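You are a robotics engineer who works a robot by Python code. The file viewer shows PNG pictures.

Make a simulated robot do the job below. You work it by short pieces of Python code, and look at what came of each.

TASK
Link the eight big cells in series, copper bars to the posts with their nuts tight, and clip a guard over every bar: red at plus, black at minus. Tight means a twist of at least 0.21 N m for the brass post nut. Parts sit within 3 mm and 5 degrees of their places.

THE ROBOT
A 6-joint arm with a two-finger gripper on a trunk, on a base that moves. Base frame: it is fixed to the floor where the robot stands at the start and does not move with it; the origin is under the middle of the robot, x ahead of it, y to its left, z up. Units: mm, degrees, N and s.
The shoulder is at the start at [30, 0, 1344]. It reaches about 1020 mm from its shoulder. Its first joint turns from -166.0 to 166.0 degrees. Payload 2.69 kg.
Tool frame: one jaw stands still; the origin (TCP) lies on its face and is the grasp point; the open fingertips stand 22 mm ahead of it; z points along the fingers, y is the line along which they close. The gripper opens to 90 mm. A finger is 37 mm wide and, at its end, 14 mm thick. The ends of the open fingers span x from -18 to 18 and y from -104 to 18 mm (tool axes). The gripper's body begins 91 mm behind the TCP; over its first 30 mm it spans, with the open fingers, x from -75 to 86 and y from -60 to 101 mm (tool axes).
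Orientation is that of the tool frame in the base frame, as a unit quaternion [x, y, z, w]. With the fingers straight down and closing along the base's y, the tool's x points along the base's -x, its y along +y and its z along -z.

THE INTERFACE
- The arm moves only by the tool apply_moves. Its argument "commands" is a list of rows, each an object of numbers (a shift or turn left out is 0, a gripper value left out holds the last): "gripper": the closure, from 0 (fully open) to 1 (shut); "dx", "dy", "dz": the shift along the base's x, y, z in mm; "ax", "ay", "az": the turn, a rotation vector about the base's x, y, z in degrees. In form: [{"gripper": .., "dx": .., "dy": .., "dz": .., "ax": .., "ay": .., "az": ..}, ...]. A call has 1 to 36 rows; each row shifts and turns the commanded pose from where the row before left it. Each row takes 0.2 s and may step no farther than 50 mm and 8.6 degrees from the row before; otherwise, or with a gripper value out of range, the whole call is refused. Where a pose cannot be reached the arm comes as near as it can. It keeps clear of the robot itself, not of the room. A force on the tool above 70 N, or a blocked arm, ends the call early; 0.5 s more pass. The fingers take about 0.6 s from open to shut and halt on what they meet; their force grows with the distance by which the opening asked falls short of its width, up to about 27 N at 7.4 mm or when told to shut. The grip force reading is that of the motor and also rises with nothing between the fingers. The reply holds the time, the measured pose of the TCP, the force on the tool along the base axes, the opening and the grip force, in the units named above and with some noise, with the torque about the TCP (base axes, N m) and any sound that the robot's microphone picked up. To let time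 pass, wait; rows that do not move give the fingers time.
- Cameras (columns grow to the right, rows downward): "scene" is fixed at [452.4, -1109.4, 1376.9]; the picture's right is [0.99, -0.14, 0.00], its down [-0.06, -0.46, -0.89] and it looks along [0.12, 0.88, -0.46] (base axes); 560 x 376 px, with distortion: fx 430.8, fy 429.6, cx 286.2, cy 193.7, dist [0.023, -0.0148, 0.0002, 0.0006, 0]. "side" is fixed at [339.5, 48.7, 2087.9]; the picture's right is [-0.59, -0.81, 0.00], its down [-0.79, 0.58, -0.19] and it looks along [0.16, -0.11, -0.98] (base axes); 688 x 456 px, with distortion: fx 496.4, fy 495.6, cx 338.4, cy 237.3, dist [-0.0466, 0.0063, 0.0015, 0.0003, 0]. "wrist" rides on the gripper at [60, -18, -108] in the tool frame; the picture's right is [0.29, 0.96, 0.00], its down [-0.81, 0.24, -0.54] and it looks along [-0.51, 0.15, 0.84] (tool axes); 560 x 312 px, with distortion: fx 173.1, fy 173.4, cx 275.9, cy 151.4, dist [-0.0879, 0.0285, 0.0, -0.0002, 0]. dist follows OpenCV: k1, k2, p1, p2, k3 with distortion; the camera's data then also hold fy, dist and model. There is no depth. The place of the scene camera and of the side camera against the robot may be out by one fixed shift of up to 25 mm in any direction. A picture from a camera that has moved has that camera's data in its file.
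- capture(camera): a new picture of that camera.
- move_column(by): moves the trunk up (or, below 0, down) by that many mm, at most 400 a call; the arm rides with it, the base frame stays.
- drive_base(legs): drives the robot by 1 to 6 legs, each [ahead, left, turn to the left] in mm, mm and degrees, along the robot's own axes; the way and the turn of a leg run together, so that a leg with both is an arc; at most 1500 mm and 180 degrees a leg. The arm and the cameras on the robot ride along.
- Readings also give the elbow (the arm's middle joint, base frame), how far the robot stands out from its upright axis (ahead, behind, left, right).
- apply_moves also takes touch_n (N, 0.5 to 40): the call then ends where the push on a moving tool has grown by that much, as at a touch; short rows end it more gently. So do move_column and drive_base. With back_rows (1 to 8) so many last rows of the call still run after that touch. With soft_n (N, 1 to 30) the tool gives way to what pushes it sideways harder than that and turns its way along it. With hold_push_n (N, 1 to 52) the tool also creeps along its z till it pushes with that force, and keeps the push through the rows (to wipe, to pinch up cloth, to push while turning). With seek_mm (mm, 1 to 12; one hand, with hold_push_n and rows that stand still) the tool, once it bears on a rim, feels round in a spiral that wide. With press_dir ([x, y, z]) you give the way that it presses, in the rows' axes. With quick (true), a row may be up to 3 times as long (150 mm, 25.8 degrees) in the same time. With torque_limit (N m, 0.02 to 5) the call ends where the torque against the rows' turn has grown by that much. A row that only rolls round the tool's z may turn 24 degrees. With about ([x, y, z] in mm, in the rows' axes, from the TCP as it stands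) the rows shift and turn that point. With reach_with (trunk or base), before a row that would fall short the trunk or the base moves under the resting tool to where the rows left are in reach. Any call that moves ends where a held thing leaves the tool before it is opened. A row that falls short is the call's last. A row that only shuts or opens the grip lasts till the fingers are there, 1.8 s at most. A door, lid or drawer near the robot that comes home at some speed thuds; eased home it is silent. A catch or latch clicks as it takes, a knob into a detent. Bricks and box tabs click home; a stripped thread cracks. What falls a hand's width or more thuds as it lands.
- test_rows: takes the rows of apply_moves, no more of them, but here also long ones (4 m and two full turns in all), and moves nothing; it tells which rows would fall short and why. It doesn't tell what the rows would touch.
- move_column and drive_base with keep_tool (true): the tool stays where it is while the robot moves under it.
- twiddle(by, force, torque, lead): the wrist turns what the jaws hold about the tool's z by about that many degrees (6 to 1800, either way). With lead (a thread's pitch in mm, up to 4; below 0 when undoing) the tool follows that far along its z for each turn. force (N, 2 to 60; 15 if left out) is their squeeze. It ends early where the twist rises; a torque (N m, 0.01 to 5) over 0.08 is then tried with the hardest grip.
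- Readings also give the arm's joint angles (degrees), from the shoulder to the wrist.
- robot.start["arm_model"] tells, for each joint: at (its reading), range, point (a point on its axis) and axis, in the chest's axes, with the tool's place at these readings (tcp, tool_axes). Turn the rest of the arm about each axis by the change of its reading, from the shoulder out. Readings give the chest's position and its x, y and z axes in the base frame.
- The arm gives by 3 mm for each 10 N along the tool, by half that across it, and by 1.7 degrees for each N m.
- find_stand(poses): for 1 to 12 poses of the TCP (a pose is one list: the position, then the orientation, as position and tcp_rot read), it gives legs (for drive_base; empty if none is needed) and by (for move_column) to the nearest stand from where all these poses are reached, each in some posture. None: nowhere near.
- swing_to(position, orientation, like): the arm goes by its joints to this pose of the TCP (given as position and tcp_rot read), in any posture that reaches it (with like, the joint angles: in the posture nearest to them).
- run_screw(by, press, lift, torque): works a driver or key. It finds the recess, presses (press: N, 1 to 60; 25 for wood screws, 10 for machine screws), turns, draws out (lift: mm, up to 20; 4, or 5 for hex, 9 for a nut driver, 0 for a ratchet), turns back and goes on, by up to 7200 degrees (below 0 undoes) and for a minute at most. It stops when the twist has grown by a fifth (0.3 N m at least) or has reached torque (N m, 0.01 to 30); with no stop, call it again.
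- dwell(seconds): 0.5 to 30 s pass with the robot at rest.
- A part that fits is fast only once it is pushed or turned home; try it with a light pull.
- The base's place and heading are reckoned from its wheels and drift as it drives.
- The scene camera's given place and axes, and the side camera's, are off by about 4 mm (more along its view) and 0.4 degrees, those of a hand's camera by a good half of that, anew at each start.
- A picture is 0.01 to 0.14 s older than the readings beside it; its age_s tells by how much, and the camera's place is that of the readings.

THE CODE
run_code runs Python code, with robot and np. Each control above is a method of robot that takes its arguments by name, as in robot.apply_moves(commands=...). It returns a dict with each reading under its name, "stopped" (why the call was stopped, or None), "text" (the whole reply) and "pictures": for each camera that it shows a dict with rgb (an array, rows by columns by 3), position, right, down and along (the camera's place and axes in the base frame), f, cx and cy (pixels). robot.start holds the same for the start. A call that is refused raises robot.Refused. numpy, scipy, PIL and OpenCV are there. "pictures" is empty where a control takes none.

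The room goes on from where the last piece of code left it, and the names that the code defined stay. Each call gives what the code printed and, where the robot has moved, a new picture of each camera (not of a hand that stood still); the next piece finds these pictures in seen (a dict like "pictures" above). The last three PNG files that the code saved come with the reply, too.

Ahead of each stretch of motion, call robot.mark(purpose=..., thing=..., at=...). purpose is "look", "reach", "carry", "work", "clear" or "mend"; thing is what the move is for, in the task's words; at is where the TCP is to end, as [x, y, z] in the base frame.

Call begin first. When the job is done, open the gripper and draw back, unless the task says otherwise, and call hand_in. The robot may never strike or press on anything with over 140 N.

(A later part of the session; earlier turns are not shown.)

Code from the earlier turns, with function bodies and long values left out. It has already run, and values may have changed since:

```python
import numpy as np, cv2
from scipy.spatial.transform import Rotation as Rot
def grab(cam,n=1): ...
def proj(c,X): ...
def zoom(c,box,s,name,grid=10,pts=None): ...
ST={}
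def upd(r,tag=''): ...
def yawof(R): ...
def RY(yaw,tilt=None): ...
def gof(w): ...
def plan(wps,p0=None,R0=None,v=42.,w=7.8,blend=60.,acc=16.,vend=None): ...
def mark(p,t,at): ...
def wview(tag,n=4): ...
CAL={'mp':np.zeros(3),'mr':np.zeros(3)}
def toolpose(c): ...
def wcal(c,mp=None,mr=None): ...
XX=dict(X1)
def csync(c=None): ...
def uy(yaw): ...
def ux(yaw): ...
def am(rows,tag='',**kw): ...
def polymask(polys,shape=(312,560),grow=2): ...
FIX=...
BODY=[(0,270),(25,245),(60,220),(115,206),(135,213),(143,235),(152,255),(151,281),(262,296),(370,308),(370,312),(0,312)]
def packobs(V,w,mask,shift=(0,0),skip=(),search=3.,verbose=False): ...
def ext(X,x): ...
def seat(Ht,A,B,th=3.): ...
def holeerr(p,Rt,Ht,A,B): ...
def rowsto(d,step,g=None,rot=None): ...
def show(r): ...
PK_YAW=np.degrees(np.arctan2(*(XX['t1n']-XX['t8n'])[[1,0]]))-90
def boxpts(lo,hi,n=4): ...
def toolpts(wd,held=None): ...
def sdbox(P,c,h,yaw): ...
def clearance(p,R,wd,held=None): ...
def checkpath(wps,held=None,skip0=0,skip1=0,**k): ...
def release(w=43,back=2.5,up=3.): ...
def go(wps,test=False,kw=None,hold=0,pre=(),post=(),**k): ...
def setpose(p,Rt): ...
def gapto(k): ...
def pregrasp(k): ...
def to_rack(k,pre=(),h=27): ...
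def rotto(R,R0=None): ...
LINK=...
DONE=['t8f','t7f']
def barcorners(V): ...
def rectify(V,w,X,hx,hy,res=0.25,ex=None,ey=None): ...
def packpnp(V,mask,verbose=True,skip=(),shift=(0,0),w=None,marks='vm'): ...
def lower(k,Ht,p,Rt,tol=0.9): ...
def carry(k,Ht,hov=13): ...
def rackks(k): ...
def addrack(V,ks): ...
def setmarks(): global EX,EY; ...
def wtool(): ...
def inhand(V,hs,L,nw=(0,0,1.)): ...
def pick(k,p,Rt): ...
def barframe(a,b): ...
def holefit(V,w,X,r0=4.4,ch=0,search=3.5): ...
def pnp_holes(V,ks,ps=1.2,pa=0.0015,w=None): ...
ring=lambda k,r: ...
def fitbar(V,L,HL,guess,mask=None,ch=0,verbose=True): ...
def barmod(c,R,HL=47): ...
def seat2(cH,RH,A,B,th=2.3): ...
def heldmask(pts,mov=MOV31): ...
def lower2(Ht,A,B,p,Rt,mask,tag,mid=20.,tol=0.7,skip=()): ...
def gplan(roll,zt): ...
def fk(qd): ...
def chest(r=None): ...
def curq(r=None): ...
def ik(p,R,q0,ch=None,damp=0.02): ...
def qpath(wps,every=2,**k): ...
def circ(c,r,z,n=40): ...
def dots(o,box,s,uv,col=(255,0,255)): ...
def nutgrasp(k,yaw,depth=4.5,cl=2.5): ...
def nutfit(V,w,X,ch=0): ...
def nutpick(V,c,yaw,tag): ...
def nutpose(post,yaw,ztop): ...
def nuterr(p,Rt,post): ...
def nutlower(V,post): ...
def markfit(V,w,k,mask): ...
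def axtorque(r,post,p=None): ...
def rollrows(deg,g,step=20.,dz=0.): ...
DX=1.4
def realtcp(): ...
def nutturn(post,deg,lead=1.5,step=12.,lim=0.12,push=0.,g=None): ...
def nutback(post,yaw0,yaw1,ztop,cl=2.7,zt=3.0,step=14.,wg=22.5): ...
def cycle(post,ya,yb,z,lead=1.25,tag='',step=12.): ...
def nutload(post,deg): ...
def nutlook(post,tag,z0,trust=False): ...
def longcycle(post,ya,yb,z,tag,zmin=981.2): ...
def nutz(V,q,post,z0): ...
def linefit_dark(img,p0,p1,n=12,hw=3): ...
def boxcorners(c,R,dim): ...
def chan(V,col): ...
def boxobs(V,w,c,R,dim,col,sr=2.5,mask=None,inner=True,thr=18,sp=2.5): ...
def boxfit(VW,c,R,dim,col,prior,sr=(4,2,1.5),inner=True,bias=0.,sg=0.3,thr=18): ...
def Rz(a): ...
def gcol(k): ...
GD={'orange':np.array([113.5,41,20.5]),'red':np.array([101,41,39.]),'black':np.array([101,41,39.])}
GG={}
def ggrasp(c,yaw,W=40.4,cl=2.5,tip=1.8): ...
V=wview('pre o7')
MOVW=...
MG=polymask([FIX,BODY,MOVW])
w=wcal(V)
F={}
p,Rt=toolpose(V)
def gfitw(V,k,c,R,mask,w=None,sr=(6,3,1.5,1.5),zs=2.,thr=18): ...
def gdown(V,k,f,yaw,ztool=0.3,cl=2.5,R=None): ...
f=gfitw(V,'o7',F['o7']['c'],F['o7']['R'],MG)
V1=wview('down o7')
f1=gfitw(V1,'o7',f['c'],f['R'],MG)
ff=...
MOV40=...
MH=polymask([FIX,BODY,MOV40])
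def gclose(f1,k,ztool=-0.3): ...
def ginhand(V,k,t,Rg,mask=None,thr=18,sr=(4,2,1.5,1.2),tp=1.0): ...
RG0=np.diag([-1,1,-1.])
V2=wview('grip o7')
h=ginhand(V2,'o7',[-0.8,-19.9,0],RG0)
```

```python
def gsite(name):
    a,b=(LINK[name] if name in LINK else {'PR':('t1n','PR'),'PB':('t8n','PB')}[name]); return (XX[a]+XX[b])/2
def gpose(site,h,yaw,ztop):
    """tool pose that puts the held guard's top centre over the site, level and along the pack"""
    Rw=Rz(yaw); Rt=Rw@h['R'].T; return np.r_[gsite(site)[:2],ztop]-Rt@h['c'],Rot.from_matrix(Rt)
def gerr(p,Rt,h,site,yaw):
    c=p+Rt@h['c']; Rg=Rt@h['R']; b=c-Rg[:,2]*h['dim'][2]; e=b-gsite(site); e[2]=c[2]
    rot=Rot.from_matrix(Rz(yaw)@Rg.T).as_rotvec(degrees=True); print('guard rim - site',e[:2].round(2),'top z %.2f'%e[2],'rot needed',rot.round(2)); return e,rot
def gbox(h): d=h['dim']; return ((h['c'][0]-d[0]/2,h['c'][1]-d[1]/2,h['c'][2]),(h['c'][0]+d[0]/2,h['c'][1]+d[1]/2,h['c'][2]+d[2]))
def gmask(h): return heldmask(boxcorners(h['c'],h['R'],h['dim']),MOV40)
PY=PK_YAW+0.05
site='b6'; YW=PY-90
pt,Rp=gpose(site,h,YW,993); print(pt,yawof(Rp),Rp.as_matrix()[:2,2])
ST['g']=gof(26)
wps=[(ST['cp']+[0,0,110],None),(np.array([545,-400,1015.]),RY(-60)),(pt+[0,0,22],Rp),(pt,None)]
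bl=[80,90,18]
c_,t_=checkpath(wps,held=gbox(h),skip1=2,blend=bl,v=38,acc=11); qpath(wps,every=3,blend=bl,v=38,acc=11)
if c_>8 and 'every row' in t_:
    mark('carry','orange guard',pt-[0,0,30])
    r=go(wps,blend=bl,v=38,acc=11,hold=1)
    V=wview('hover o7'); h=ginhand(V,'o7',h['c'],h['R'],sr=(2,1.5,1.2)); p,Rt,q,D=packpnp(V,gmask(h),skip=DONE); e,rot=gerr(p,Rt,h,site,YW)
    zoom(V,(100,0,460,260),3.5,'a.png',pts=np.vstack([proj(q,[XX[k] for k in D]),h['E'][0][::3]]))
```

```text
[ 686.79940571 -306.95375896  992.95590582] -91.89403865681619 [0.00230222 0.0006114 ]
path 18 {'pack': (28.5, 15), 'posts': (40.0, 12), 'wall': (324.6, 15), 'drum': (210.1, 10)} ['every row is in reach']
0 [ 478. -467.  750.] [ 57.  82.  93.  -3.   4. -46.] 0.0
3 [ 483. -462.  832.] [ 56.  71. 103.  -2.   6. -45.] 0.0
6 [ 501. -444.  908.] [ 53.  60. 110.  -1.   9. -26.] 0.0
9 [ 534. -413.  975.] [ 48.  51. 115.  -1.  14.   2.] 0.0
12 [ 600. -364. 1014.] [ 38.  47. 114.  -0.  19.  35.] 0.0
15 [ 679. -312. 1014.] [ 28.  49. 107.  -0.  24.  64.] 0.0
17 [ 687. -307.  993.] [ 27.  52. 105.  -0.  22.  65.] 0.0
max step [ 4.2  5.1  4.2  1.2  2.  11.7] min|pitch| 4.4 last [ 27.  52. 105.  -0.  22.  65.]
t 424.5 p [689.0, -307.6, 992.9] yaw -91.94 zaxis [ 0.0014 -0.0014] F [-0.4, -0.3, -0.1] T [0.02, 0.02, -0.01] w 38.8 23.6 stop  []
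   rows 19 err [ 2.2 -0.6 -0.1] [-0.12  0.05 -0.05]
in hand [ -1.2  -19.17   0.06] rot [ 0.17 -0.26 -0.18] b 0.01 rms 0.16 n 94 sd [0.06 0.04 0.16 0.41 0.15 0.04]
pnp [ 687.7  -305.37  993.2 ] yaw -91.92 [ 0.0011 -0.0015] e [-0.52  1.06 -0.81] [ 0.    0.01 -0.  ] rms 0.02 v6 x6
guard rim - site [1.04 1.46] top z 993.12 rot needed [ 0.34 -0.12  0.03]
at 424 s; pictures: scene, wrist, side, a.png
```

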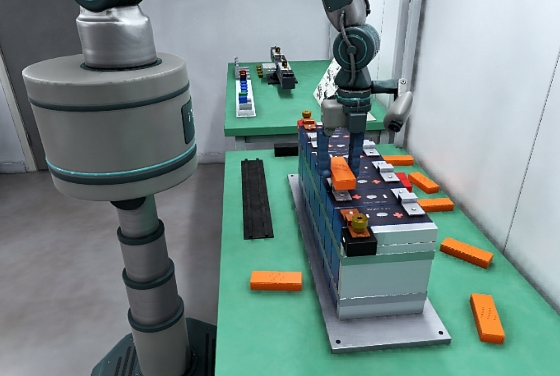

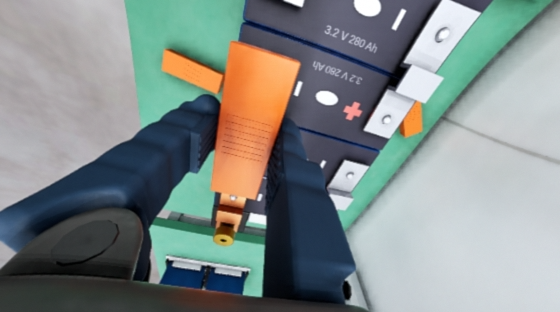

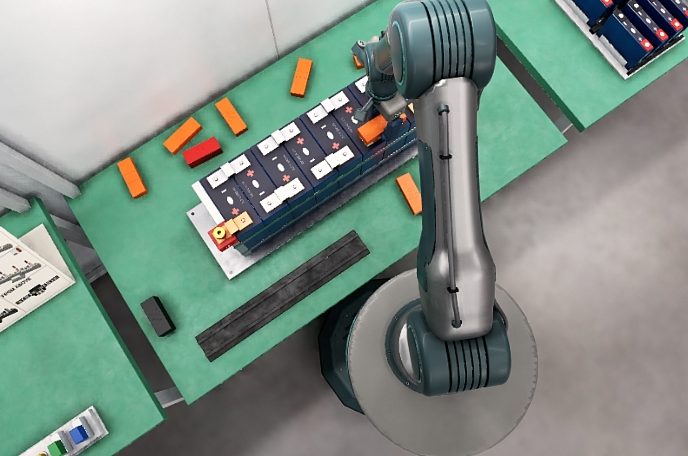

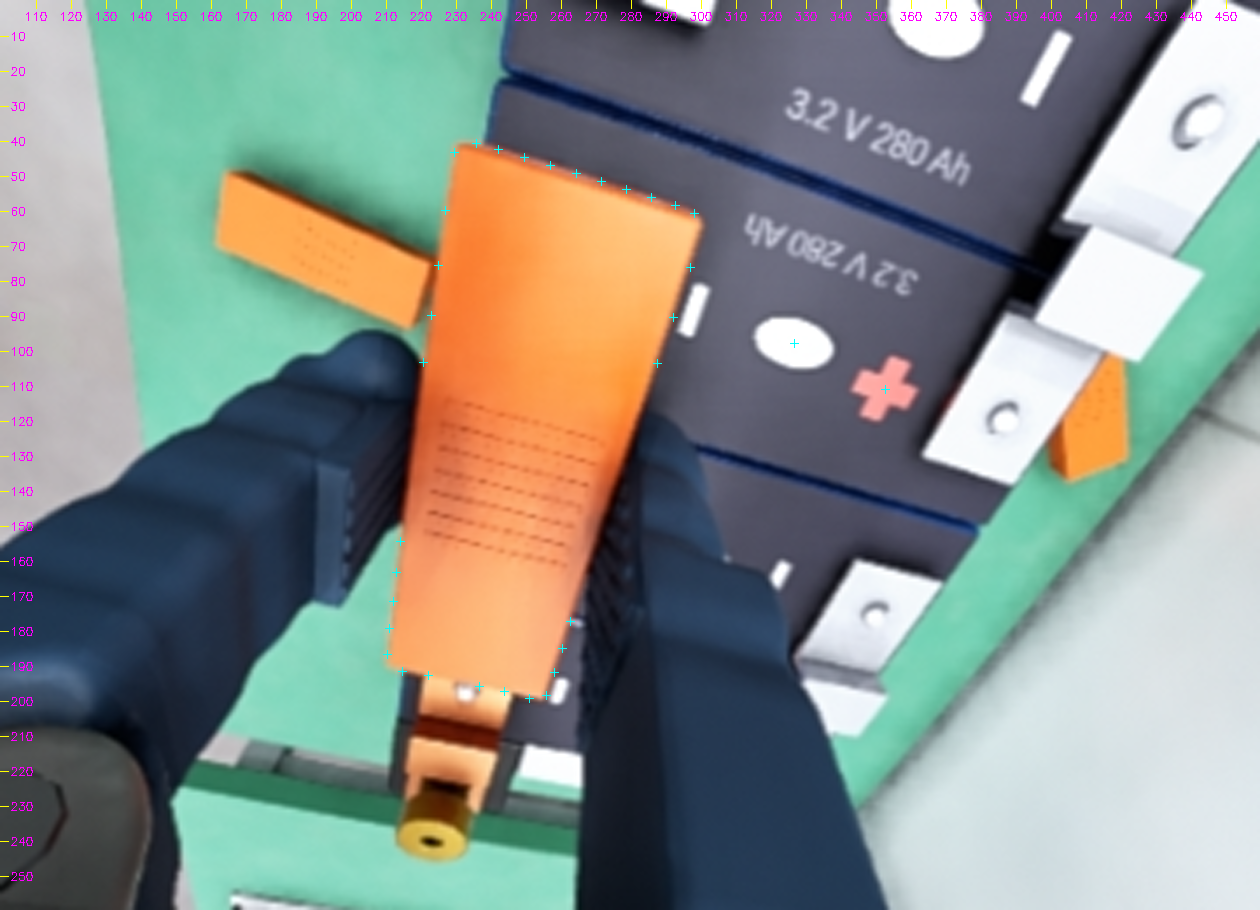

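```python
def glook(k,h,site,yaw,tag,refit=True):
    V=wview(tag+' '+k)
    if refit: h=ginhand(V,k,h['c'],h['R'],sr=(2,1.5,1.2),tp=0.5)
    p,Rt,q,D=packpnp(V,gmask(h),skip=DONE); e,rot=gerr(p,Rt,h,site,yaw); setpose(p,Rt); return V,h,e,rot,q,D
setpose(p,Rt)
r=am(rowsto([-e[0],-e[1],978-e[2]],6))
V,h,e,rot,q,D=glook('o7',h,site,YW,'low')
r=am(rowsto([-e[0]*.8,-e[1]*.8,-2],3)+rowsto([0,0,-16],1.5),touch_n=4); print(r['text'][-260:])
V,h,e,rot,q,D=glook('o7',h,site,YW,'touch')
zoom(V,(100,0,460,260),3.5,'a.png',pts=np.vstack([proj(q,[XX[k] for k in D]),h['E'][0][::3]]))
S=grab('scene',4); u=proj(CAL['scene'],[gsite(site)])[0]; zoom(S,(u[0]-50,u[1]-40,u[0]+50,u[1]+40),9,'b.png')
```

```text
t 425.4 p [686.8, -309.6, 978.3] yaw -91.94 zaxis [0. 0.] F [0.4, -0.4, 0.2] T [0.03, -0.03, -0.01] w 38.8 23.5 stop  []
   cam tool [ 685.71 -309.12  979.56] yaw -91.99 [-0.0008 -0.0012]
in hand [ -1.11 -19.16  -0.29] rot [-0.27 -0.41 -0.2 ] b -0.01 rms 0.14 n 93 sd [0.07 0.04 0.16 0.33 0.15 0.04]
pnp [ 686.78 -306.71  977.98] yaw -91.99 [-0.0011 -0.0011] e [ 1.07  2.41 -1.58] [ 0.    0.01 -0.  ] rms 0.05 v6 x6
guard rim - site [0.25 0.18] top z 978.29 rot needed [0.48 0.2  0.09]
t 428.3 p [687.9, -310.4, 962.4] yaw -91.94 zaxis [-0.0029 -0.0028] F [1.0, -1.9, -3.1] T [0.02, 0.1, -0.01] w 38.8 23.6 stop stopped in row 12: the force on the tool changed by as much as was asked; the commanded pose now lies on the r ['heard: snap']
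   cam tool [ 686.07 -308.88  963.86] yaw -91.90 [-0.003  -0.0002]
 -62.1, 1343.6]
chest axes: [[1.0, -0.001, -0.0036], [0.001, 1.0, 0.0018], [0.0036, -0.0018, 1.0]]
heard: snap
stopped in row 12: the force on the tool changed by as much as was asked; the commanded pose now lies on the row's line, as far along as the tool got
in hand [ -1.23 -19.15  -0.13] rot [-0.17 -0.31 -0.19] b 0.00 rms 0.09 n 95 sd [0.06 0.04 0.15 0.32 0.14 0.04]
pnp [ 686.66 -307.13  963.31] yaw -91.89 [-0.0033 -0.0001] e [ 0.6   1.75 -0.55] [0.   0.02 0.02] rms 0.08 v6 x6 m6
guard rim - site [ 0.05 -0.34] top z 963.50 rot needed [ 0.32 -0.03 -0.01]
at 428 s; pictures: scene, wrist, side, a.png, b.png
```

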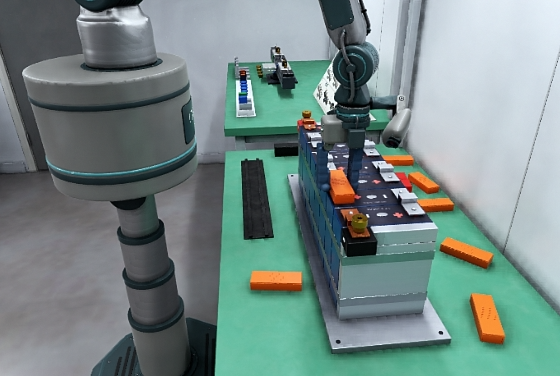

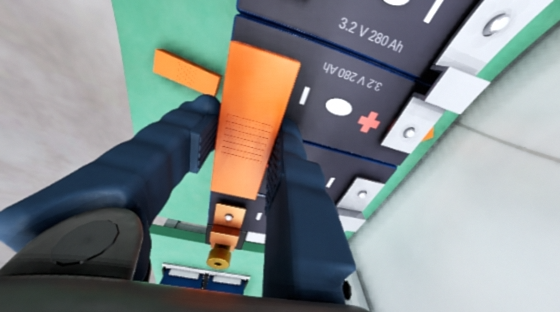

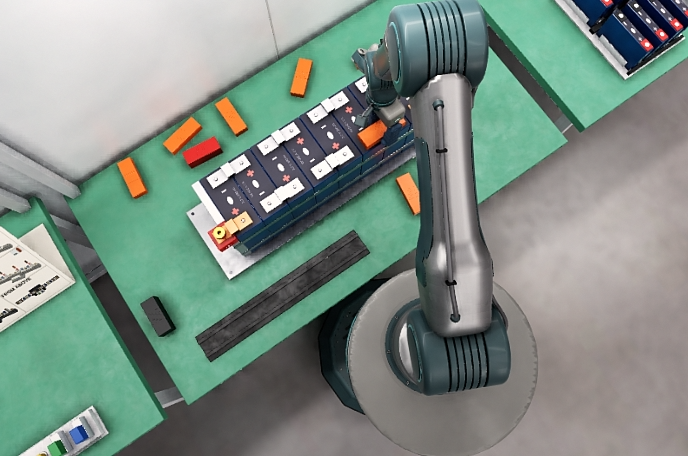

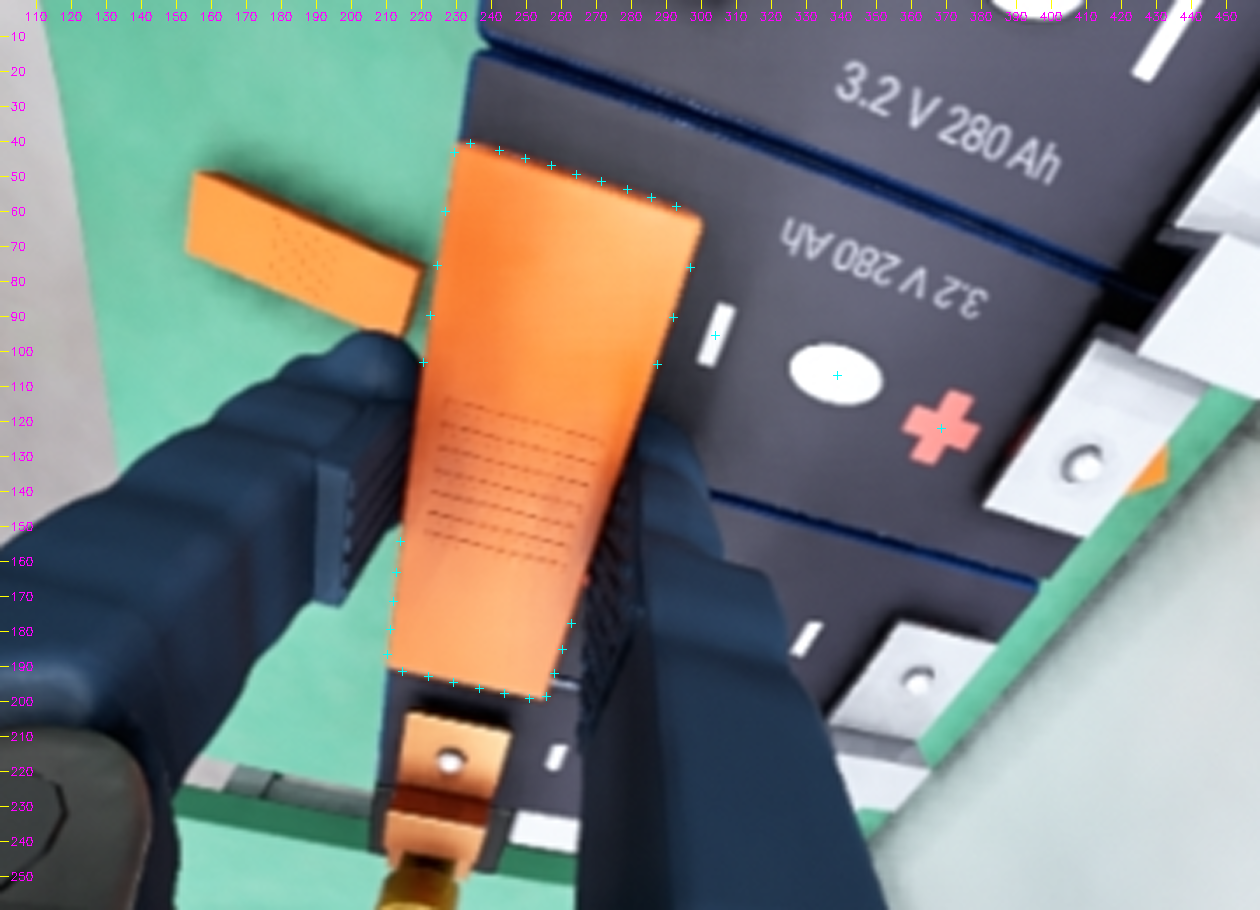

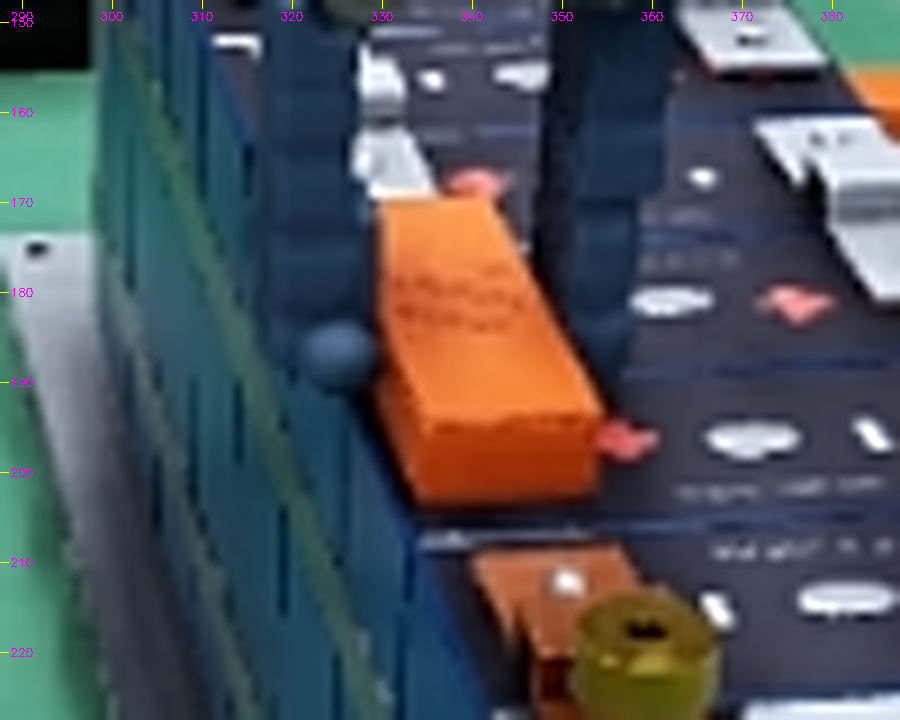

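```python
mark('work','orange guard',ST['cp']+[0,0,1.2])
def gpull(dz=1.5):
    r=am([dict(gripper=ST['g'],dz=dz)]+[dict(gripper=ST['g'])]*3); return r
r=gpull(1.2); V,h,e,rot,q,D=glook('o7',h,site,YW,'pull')
```

```text
t 429.1 p [687.9, -310.4, 962.4] yaw -91.94 zaxis [-0.0029 -0.0028] F [2.8, -1.9, -4.8] T [0.09, 0.16, -0.01] w 38.8 23.8 stop  ['mean force: [2.92, -2.14, -4.58]']
   cam tool [ 686.01 -308.89  963.87] yaw -91.90 [-0.0027 -0.0003]
in hand [ -1.25 -19.14  -0.06] rot [-0.08 -0.3  -0.19] b -0.00 rms 0.09 n 97 sd [0.06 0.04 0.15 0.32 0.14 0.04]
pnp [ 686.63 -307.13  963.34] yaw -91.88 [-0.003  -0.0002] e [ 0.62  1.76 -0.53] [0.   0.02 0.02] rms 0.08 v6 x6 m6
guard rim - site [ 0.01 -0.35] top z 963.46 rot needed [ 0.32 -0.1  -0.03]
at 429 s; pictures: scene, wrist, side
```

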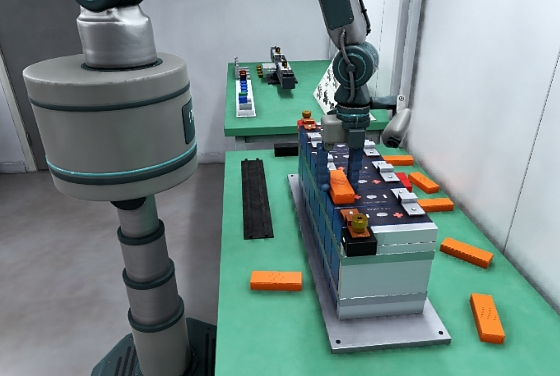

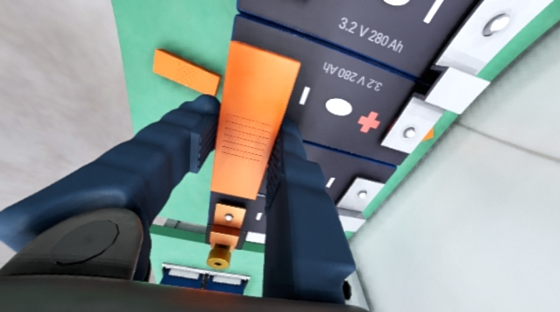

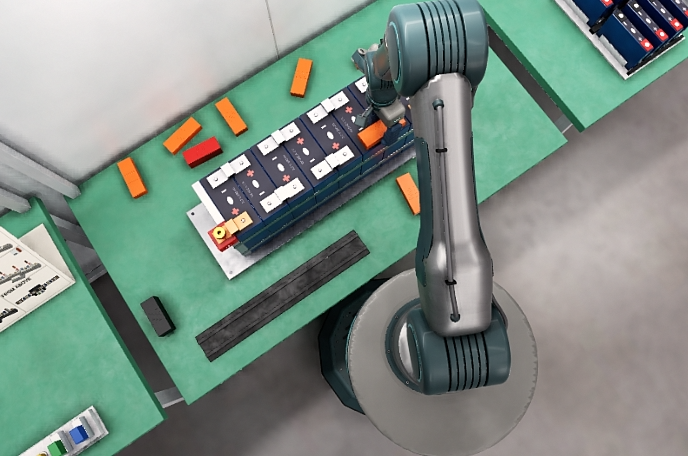

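```python
def grelease(k,up=14.):
    mark('clear',gname(k),ST['cp']+[0,0,45])
    pre=release(53,2.7,3); r=upd(robot.apply_moves(commands=pre+[dict(gripper=gof(53),dz=up-3)])); ST['cp']=ST['cp']+[0,0,up-3]; show(r); return r
def gname(k): return {'orange':'orange guard','red':'red guard','black':'black guard'}[gcol(k)]
def dry(fn):
    s={k:(v.copy() if isinstance(v,np.ndarray) else v) for k,v in ST.items()}; o=fn(); ST.update(s); return o
k='o6'; GG[k]=F['o6']; yw=GG[k]['yaw']-180; pg=ggrasp(GG[k]['c'],yw)
def mk(): return [(ST['cp']+[0,0,32],None),(np.r_[pg[:2]+[20,10],1005],RY(-160)),(pg+[0,0,130],RY(yw)),(pg+[0,0,42],None)]
bl=[20,70,40]
def t():
    ST['cp']=ST['cp']+[2.7,0,14]; ST['g']=gof(53); o=checkpath(mk(),skip0=1,blend=bl); qpath(mk(),every=1,blend=bl); return o
print(dry(t))
```

```text
path 19 {'pack': (19.9, 15), 'posts': (80.5, 16), 'wall': (322.0, 1), 'drum': (180.9, 12)} ['would fall short: row 16 (row 16: joint 6 at its end (1 is at the shoulder); short by 10.0 mm and 1.0 degrees; another posture of the arm reaches the last pose; with reach_with the robot looks for a place from which the rows are in reach)']
0 [ 689. -307.  986.] [ 27.  53. 105.  -1.  22.  65.] 0.0
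1 [ 681. -309. 1007.] [ 28.  50. 107.  -1.  23.  64.] 0.0
2 [ 674. -311. 1009.] [ 28.  49. 108.  -1.  23.  71.] 0.0
3 [ 659. -314. 1008.] [ 30.  49. 110.  -1.  21.  77.] 0.0
4 [ 644. -318. 1008.] [ 31.  48. 112.  -1.  20.  83.] 0.0
5 [ 628. -322. 1007.] [ 32.  47. 114.  -0.  18.  89.] 0.0
6 [ 613. -326. 1007.] [ 34.  47. 116.  -0.  17.  95.] 0.0
7 [ 598. -330. 1006.] [ 35.  46. 118.  -0.  15. 101.] 0.0
8 [ 585. -333. 1003.] [ 36.  46. 119.  -0.  14. 107.] 0.0
9 [ 573. -336.  998.] [ 38.  47. 120.  -0.  13. 113.] 0.0
10 [ 563. -338.  992.] [ 39.  47. 121.  -0.  11. 120.] 0.0
11 [ 549. -343.  976.] [ 40.  49. 122.  -0.   9. 125.] 0.0
12 [ 538. -346.  951.] [ 42.  53. 122.  -1.   6. 132.] 0.0
13 [ 533. -349.  920.] [ 42.  57. 120.  -1.   3. 139.] 0.0
14 [ 529. -351.  890.] [ 43.  61. 118.   0.   1. 144.] 0.1
15 [ 526. -352.  856.] [ 43.  66. 115.   2.  -1. 145.] 0.0
16 [ 526. -352.  819.] [ 43.  72. 111.   1.  -3. 146.] 0.0
17 [ 526. -352.  795.] [ 43.  75. 108.   1.  -4. 147.] 0.0
18 [ 526. -352.  786.] [ 43.  76. 107.   1.  -4. 147.] 0.0
max step [1.7 5.3 3.8 1.8 3.  7. ] min|pitch| 0.5 last [ 43.  76. 107.   1.  -4. 147.]
(19.9, 'would fall short: row 16 (row 16: joint 6 at its end (1 is at the shoulder); short by 10.0 mm and 1.0 degrees; another posture of the arm reaches the last pose; with reach_with the robot looks for a place from which the rows are in reach)')
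at 429 s; pictures: scene, wrist, side
```

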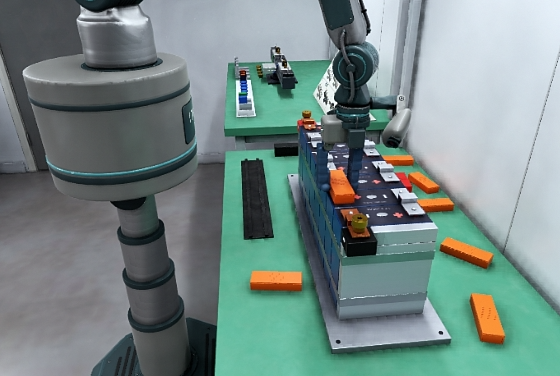

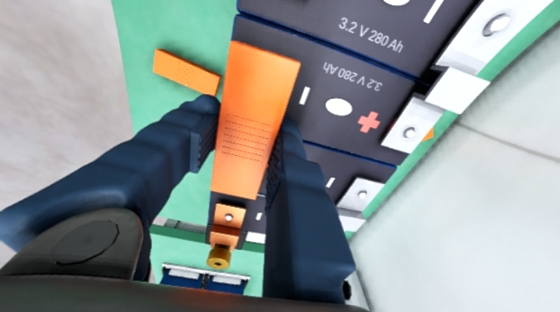

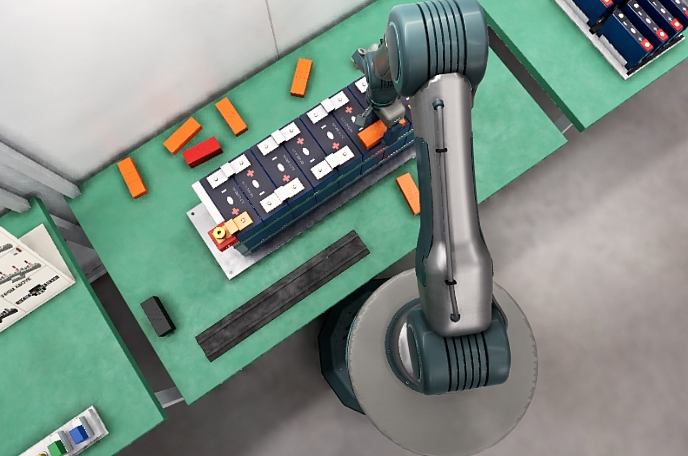

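```python
yw=GG[k]['yaw']; OFFX=7.
pg=ggrasp(GG[k]['c'],yw)+OFFX*ux(yw)
print(ux(yw),pg)
def mk(): return [(ST['cp']+[0,0,32],None),(np.r_[pg[:2]+[0,0],1005],RY(-30)),(pg+[0,0,130],RY(yw)),(pg+[0,0,42],None)]
print(dry(t))
print(clearance(pg,RY(yw),53))
```

```text
[ 0.98204963 -0.18862272  0.        ] [ 541.17047212 -309.65701267  744.3       ]
path 17 {'pack': (1.7, 16), 'posts': (94.7, 16), 'wall': (321.9, 1), 'drum': (153.6, 11)} ["would fall short: row 13 (row 13: the arm can't take that pose from this posture; short by 27.0 mm and 4.0 degrees; another posture of the arm reaches the last pose; with reach_with the robot looks for a place from which the rows are in reach)"]
0 [ 689. -307.  986.] [ 27.  53. 105.  -1.  22.  65.] 0.0
1 [ 681. -307. 1006.] [ 28.  50. 107.  -1.  23.  65.] 0.0
2 [ 673. -307. 1009.] [ 28.  49. 108.  -1.  22.  58.] 0.0
3 [ 656. -308. 1008.] [ 29.  48. 111.  -1.  20.  49.] 0.0
4 [ 638. -308. 1008.] [ 30.  47. 114.  -1.  18.  41.] 0.0
5 [ 620. -308. 1007.] [ 31.  47. 117.  -1.  17.  32.] 0.0
6 [ 603. -309. 1007.] [ 32.  46. 119.  -1.  15.  24.] 0.0
7 [ 588. -309. 1004.] [ 34.  46. 121.  -1.  13.  15.] 0.0
8 [ 574. -309. 1000.] [ 35.  46. 123.  -1.  11.   7.] 0.0
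9 [ 564. -309.  993.] [ 35.  46. 124.  -1.   9.  -1.] 0.0
10 [ 548. -310.  973.] [ 37.  49. 126.  -1.   5. -10.] 0.0
11 [ 541. -310.  934.] [ 37.  55. 124.  -4.   1. -13.] 0.0
12 [ 541. -310.  895.] [ 37.  60. 121.   1.  -2. -24.] 0.1
13 [ 541. -310.  855.] [ 37.  66. 117.   1.  -4. -28.] 0.0
14 [ 541. -310.  818.] [ 37.  72. 113.   1.  -5. -28.] 0.0
15 [ 541. -310.  795.] [ 37.  75. 111.   1.  -6. -27.] 0.0
16 [ 541. -310.  786.] [ 37.  76. 110.   1.  -6. -27.] 0.0
max step [ 1.3  6.   3.8  4.9  4.2 10.9] min|pitch| 1.2 last [ 37.  76. 110.   1.  -6. -27.]
(1.7, "would fall short: row 13 (row 13: the arm can't take that pose from this posture; short by 27.0 mm and 4.0 degrees; another posture of the arm reaches the last pose; with reach_with the robot looks for a place from which the rows are in reach)")
{'pack': np.float64(1.6793881340670112), 'posts': np.float64(94.85706189288022), 'wall': np.float64(469.501833486883), 'drum': np.float64(158.43185540246145)}
at 429 s; pictures: scene, wrist, side
```

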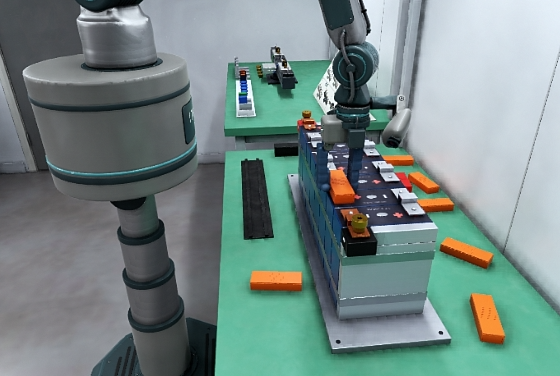

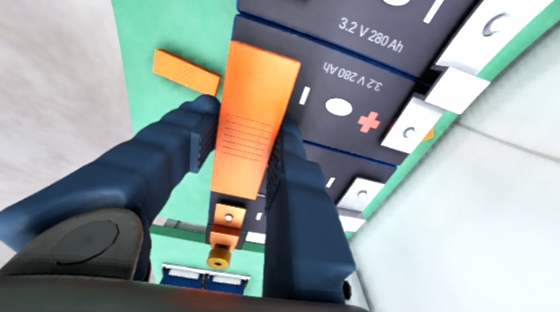

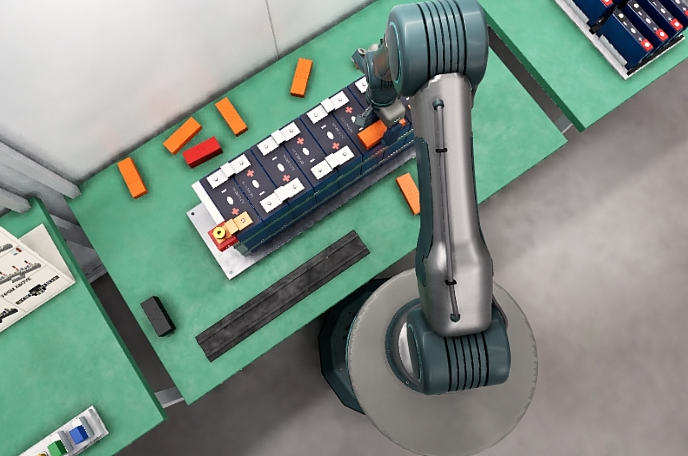

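```python
grelease('o7'); c=csync(); print(ST['cp'],ST['cR'].as_matrix()[:2,2])
pg=ggrasp(GG[k]['c'],yw)-OFFX*ux(yw); print(clearance(pg,RY(yw),53))
def sidetilt(R,p,a):
    d=np.r_[p[:2]-np.array(ST['r']['chest position'])[:2],0]; d/=np.linalg.norm(d); return Rot.from_rotvec(d*a,degrees=True)*R
def mk(a): return [(ST['cp']+[0,0,32],None),(np.r_[pg[:2]+[0,0],1005],sidetilt(RY(-30),pg,a)),(pg+[0,0,130],sidetilt(RY(yw),pg,a)),(pg+[0,0,42],None)]
for a in np.arange(-0.6,0.61,0.1):
    rows=plan(mk(a),blend=bl)[0]; print(round(a,2),robot.test_rows(commands=rows)['text'][:110])
V=wview('after o7'); zoom(V,(100,0,460,260),3.5,'a.png')
```

```text
t 431.6 p [690.0, -311.1, 977.8] yaw -91.94 zaxis [-0.0057  0.0001] F [-0.8, 0.1, -0.6] T [-0.01, 0.02, 0.04] w 52.6 0.0 stop  []
[ 688.61365093 -307.93268522  979.4115147 ] [-0.00468579  0.00024122]
{'pack': np.float64(15.502643500087274), 'posts': np.float64(106.8827648091797), 'wall': np.float64(483.3218276491393), 'drum': np.float64(147.76186077120417)}
-0.6 every row is in reach
-0.5 every row is in reach
-0.4 every row is in reach
-0.3 every row is in reach
-0.2 every row is in reach
-0.1 would fall short: row 13 (row 13: the arm can't take that pose from this posture; short by 30.0 mm and 5.0 deg
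-0.0 would fall short: row 13, 14, 15 (row 13: the arm can't take that pose from this posture; short by 35.0 mm and
0.1 would fall short: row 13, 14, 15, 16 (row 13: the arm can't take that pose from this posture; short by 36.0 mm
0.2 would fall short: row 13, 14, 15, 16, 17 (row 13: the arm can't take that pose from this posture; short by 36.
0.3 would fall short: row 13, 14, 15, 16, 17 (row 13: the arm can't take that pose from this posture; short by 36.
0.4 would fall short: row 13, 14, 16 (row 13: the arm can't take that pose from this posture; short by 36.0 mm and
0.5 would fall short: row 13, 14, 16 (row 13: the arm can't take that pose from this posture; short by 36.0 mm and
0.6 would fall short: row 13, 15 (row 13: the arm can't take that pose from this posture; short by 26.0 mm and 4.0
at 432 s; pictures: scene, wrist, side, a.png
```

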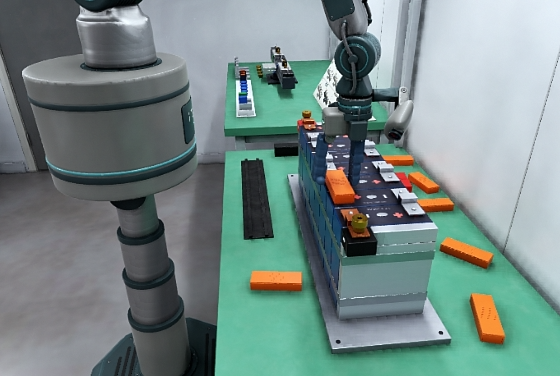

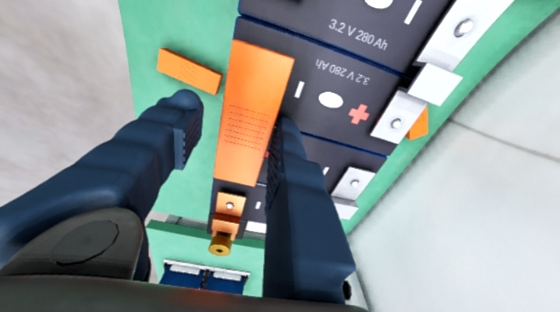

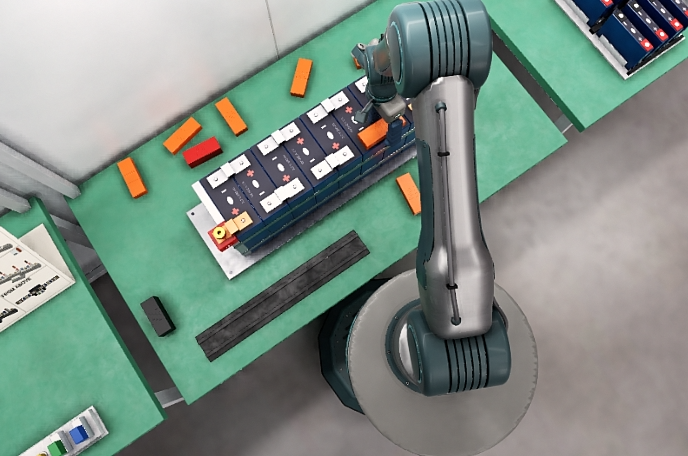

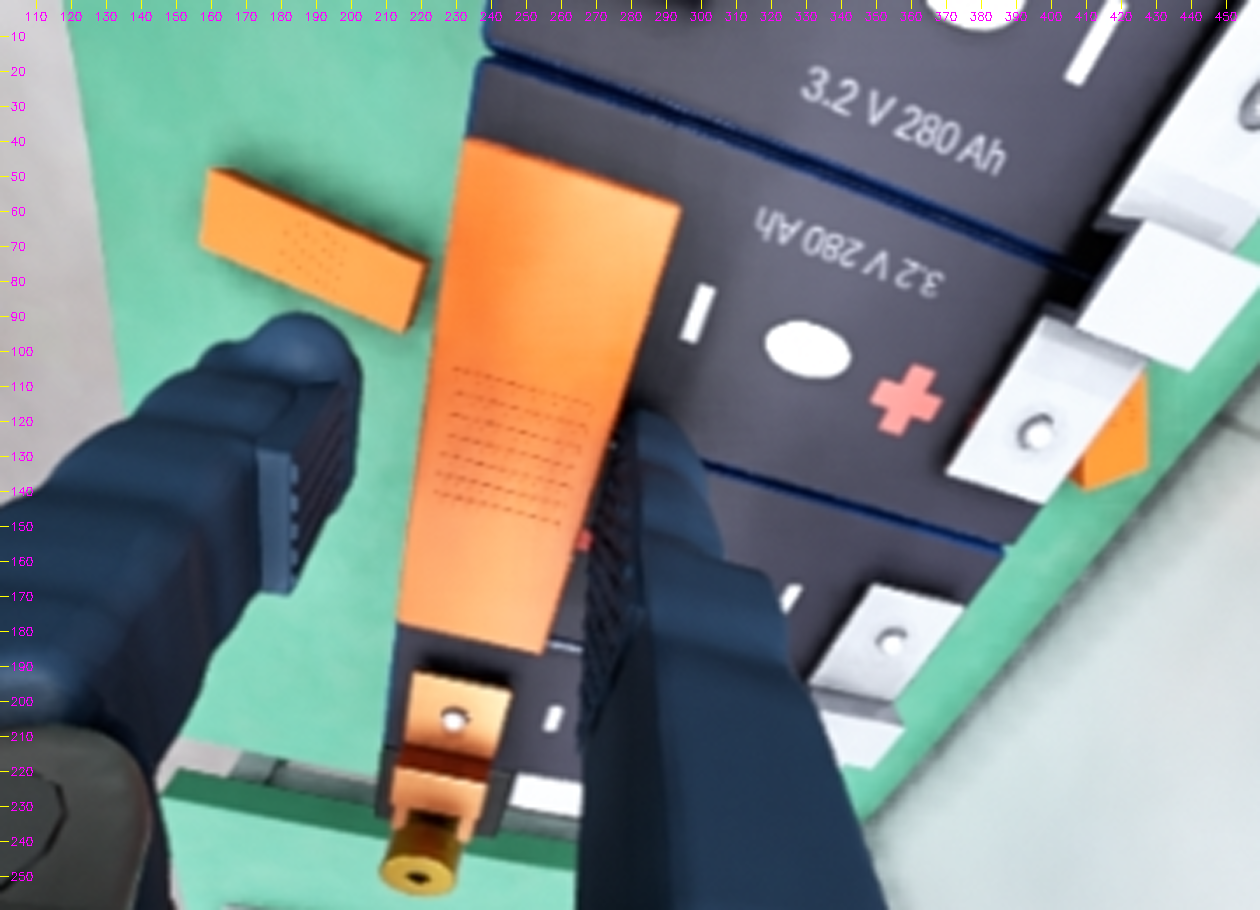

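```python
def gcheck(V,k,site,ztop=963.5):
    d=GD[gcol(k)]; c=np.r_[gsite(site)[:2],ztop]
    w0=wcal(V); hull=cv2.convexHull(np.float32(proj(w0,boxcorners(c,Rz(PY+90),d)))).reshape(-1,2)
    p,Rt,q,D=packpnp(V,polymask([FIX,BODY,MOVW,hull]),skip=DONE)
    f=boxfit([(V,q,MG)],c,Rz(PY+90),d,gcol(k),[3,3,3,1,1,3,.01,.01,.01,.05],sr=(4,2,1.5))
    print('SEATED',k,site,'off',(f['c']-c).round(2),'top %.2f'%f['c'][2],'rot',f['x'][3:6].round(2),'rms %.2f n %d'%(f['rms'],f['n'])); return f
SEAT={}; SEAT['b6']=gcheck(V,'o7','b6')
def bestside(mk,bl,rng=np.arange(-1.5,1.51,0.1),**kw):
    ok=[a for a in rng if 'every row' in robot.test_rows(commands=plan(mk(a),blend=bl,**kw)[0])['text']]
    print('ok',np.round(ok,2)); return ok
ok=bestside(mk,bl)
```

```text
pnp [ 689.02 -307.51  979.  ] yaw -91.88 [-0.0049  0.0003] e [ 0.41  0.42 -0.41] [0.   0.01 0.  ] rms 0.07 v6 x6 m6
SEATED o7 b6 off [ 0.12 -0.14  0.36] top 963.86 rot [-0.01  0.15  0.01] rms 0.12 n 110
ok [-0.7 -0.6 -0.5 -0.4 -0.3 -0.2]
at 432 s; pictures: scene, wrist, side
```

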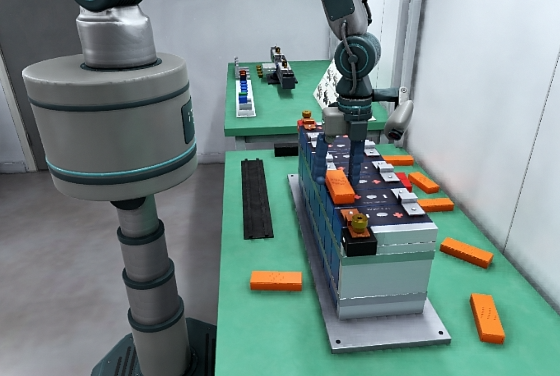

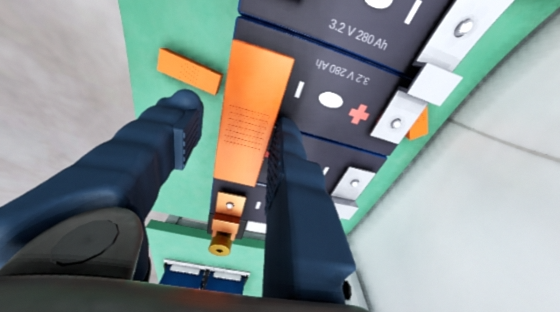

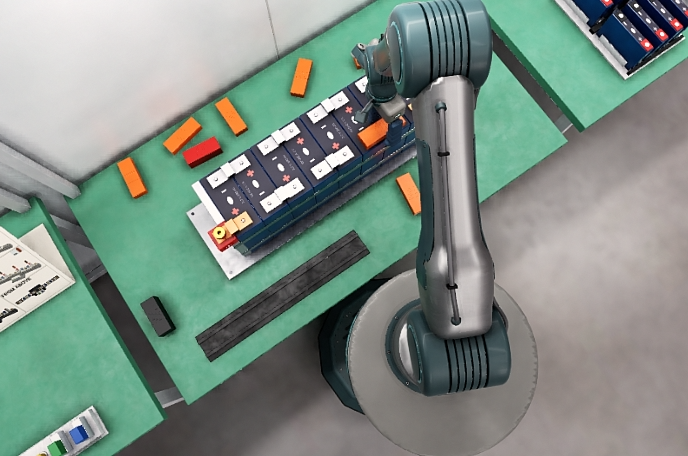

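```python
mark('reach','orange guard',pg)
c_,t_=checkpath(mk(-0.45),skip0=1,blend=bl); assert c_>8
r=go(mk(-0.45),blend=bl,hold=1); print(r['joint angles'])
V=wview('pre o6'); f=gfitw(V,'o6',GG['o6']['c']+[0,0,1],GG['o6']['R'],MG)
zoom(V,(140,0,380,230),4.5,'a.png',pts=f['E'][0][::3])
```

```text
path 17 {'pack': (14.7, 16), 'posts': (106.8, 16), 'wall': (322.4, 1), 'drum': (142.5, 11)} ['every row is in reach']
t 435.6 p [527.2, -310.4, 787.0] yaw -10.78 zaxis [-0.004   0.0004] F [-0.1, -0.7, -0.6] T [-0.02, 0.02, 0.0] w 52.6 0.1 stop  []
   rows 18 err [-0.2 -3.4  0.7] [ 0.38 -0.04  0.09]
[38.7, 76.2, 0.0, 111.1, 0.1, -7.4, -28.1]
o6 c [ 530.02 -330.87  743.58] yaw -10.78 b 0.04 rms 0.11 n 112 in tool [ -7.12 -20.96  42.7 ]
at 436 s; pictures: scene, wrist, side, a.png
```

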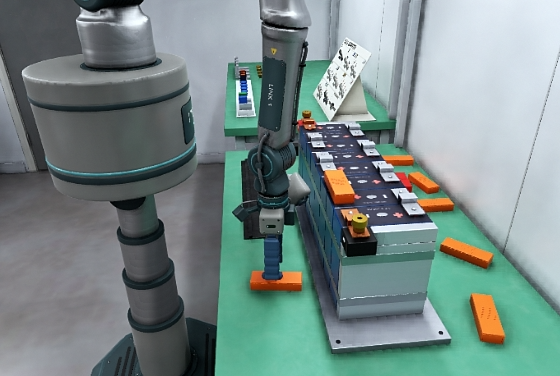

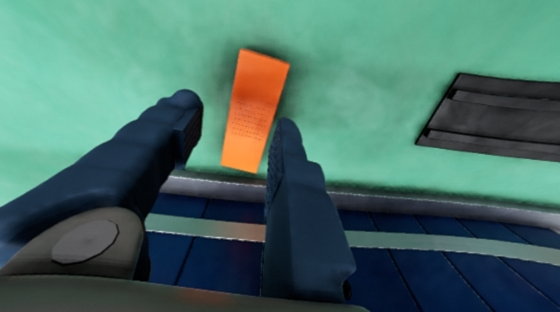

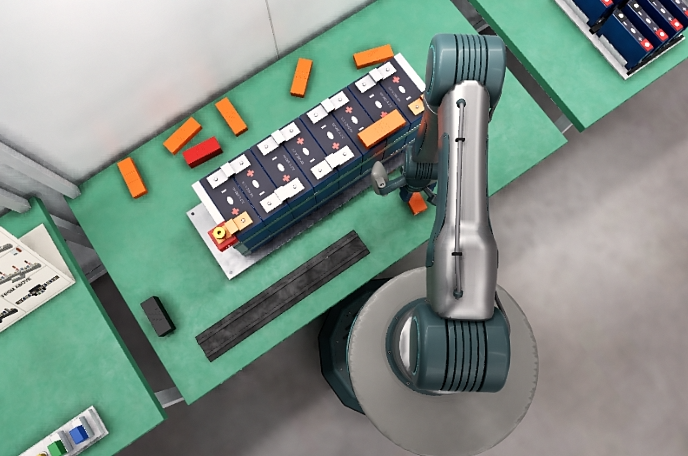

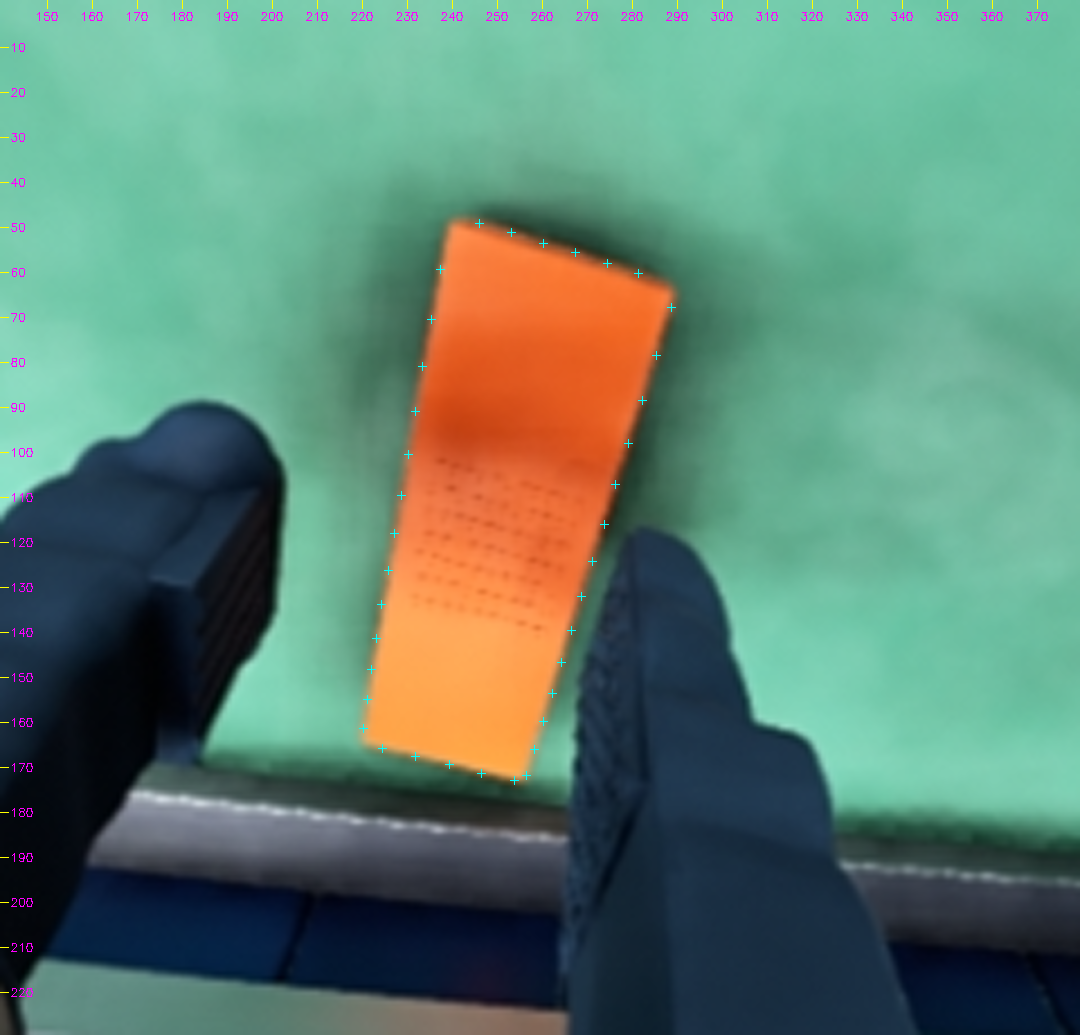

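```python
def gdown(V,k,f,yaw,ztool=-0.2,cl=2.7,R=None,xt=-1.2):
    p,Rt=toolpose(V); setpose(p,Rt); W=GD[gcol(k)][1]; R=R or RY(yaw)
    rot=(R*ST['cR'].inv()).as_rotvec(degrees=True); rot=np.where(np.abs(rot)>[0.7,0.7,0.3],rot,0); R=Rot.from_rotvec(rot,degrees=True)*ST['cR']
    pg=f['c']-R.apply([xt,-(W/2+cl-0.35),ztool]); d=pg-p
    r=am(rowsto([d[0],d[1],-10],11,rot=rot)+rowsto([0,0,d[2]+10],5),touch_n=4); return r
def gpick(V,k,f,yaw,xt=-1.2,ztool=-0.2,R=None,thr=18):
    r=gdown(V,k,f,yaw,ztool=ztool,xt=xt,R=R); assert not r['stopped'],r['text']
    V1=wview('down '+k); f1=gfitw(V1,k,f['c'],f['R'],MG,thr=thr)
    r=gclose(f1,k,ztool); ST['g']=gof(30)
    V2=wview('grip '+k); p,Rt=toolpose(V2); Rg=Rt.T@f1['R']
    if Rg[0,0]>0: Rg=Rg@np.diag([-1,-1,1.])
    h=ginhand(V2,k,[f1['t'][0],-19.3,min(f1['t'][2],ztool+0.5)],Rg,thr=thr)
    zoom(V2,(140,0,380,230),4.5,'a.png',pts=np.vstack([proj(wtool(),boxcorners(h['c'],h['R'],h['dim'])),h['E'][0][::3]])); return h
h=gpick(V,'o6',f,f['yaw'],xt=-7.)
site='b2'; YW=PY-90
pt,Rp=gpose(site,h,YW,993); print(pt,yawof(Rp))
def mk(a): return [(ST['cp']+[-6,0,60],sidetilt(ST['cR'],ST['cp'],a)),(ST['cp']+[-6,0,210],None),(np.array([575,-230,1020.]),RY(-45)),(pt+[0,0,24],Rp),(pt,None)]
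bl=[40,50,90,18]
ok=bestside(mk,bl,np.arange(-0.8,0.81,0.1),v=38,acc=11)
a=float(np.mean(ok)); c_,t_=checkpath(mk(a),held=gbox(h),skip1=2,blend=bl,v=38,acc=11); qpath(mk(a),every=2,blend=bl,v=38,acc=11);
```

```text
t 438.1 p [528.9, -308.5, 742.7] yaw -10.78 zaxis [-0.004   0.0004] F [-0.4, 0.1, -0.8] T [0.0, -0.03, 0.03] w 52.6 0.0 stop  []
   cam tool [ 527.02 -306.43  743.2 ] yaw -10.78 [-0.0017  0.0011]
o6 c [ 529.73 -329.51  744.28] yaw -10.86 b -0.06 rms 0.18 n 114 in tool [ -6.97 -22.17  -1.11]
t 439.7 p [528.8, -310.3, 742.8] yaw -10.78 zaxis [0.0022 0.0018] F [-0.1, 0.2, 0.8] T [-0.03, -0.07, -0.02] w 38.7 24.6 stop  ['mean force: [0.0, 0.28, 0.06]']
   cam tool [ 527.15 -309.55  743.18] yaw -10.95 [0.0011 0.0025]
in hand [ -6.35 -19.24  -1.97] rot [ 0.39 -0.09  0.08] b -0.04 rms 0.14 n 98 sd [0.06 0.04 0.16 0.37 0.15 0.04]
[695.69391381 -14.10818471 991.17232887] -91.62758749640946
ok [-0.3 -0.2 -0.1 -0.   0.1  0.2]
path 20 {'pack': (16.4, 0), 'posts': (94.4, 17), 'wall': (320.1, 17), 'drum': (134.3, 10)} ['every row is in reach']
0 [ 526. -310.  750.] [ 39.  81. 107.  -0.  -8. -28.] 0.0
2 [ 523. -310.  797.] [ 39.  75. 113.   0.  -8. -28.] 0.0
4 [ 521. -310.  872.] [ 39.  64. 121.   0.  -5. -28.] 0.0
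6 [ 526. -302.  946.] [ 38.  53. 127.   1.   0. -28.] 0.1
8 [ 546. -273.  984.] [ 32.  47. 130.  -1.   4.  -5.] 0.0
10 [ 576. -227. 1009.] [ 24.  43. 130.  -1.   7.  19.] 0.0
12 [ 609. -170. 1018.] [ 15.  42. 128.  -1.   9.  43.] 0.0
14 [ 646. -104. 1017.] [  5.  43. 124.  -1.  12.  68.] 0.0
16 [ 682.  -38. 1016.] [ -3.  45. 118.  -1.  16.  90.] 0.0
18 [696. -14. 998.] [ -6.  49. 115.  -1.  16.  98.] 0.0
19 [696. -14. 991.] [ -6.  49. 114.  -1.  16.  99.] 0.0
max step [ 5.1  5.7  4.3  1.4  2.8 12.4] min|pitch| 0.1 last [ -6.  49. 114.  -1.  16.  99.]
at 440 s; pictures: scene, wrist, side, a.png
```

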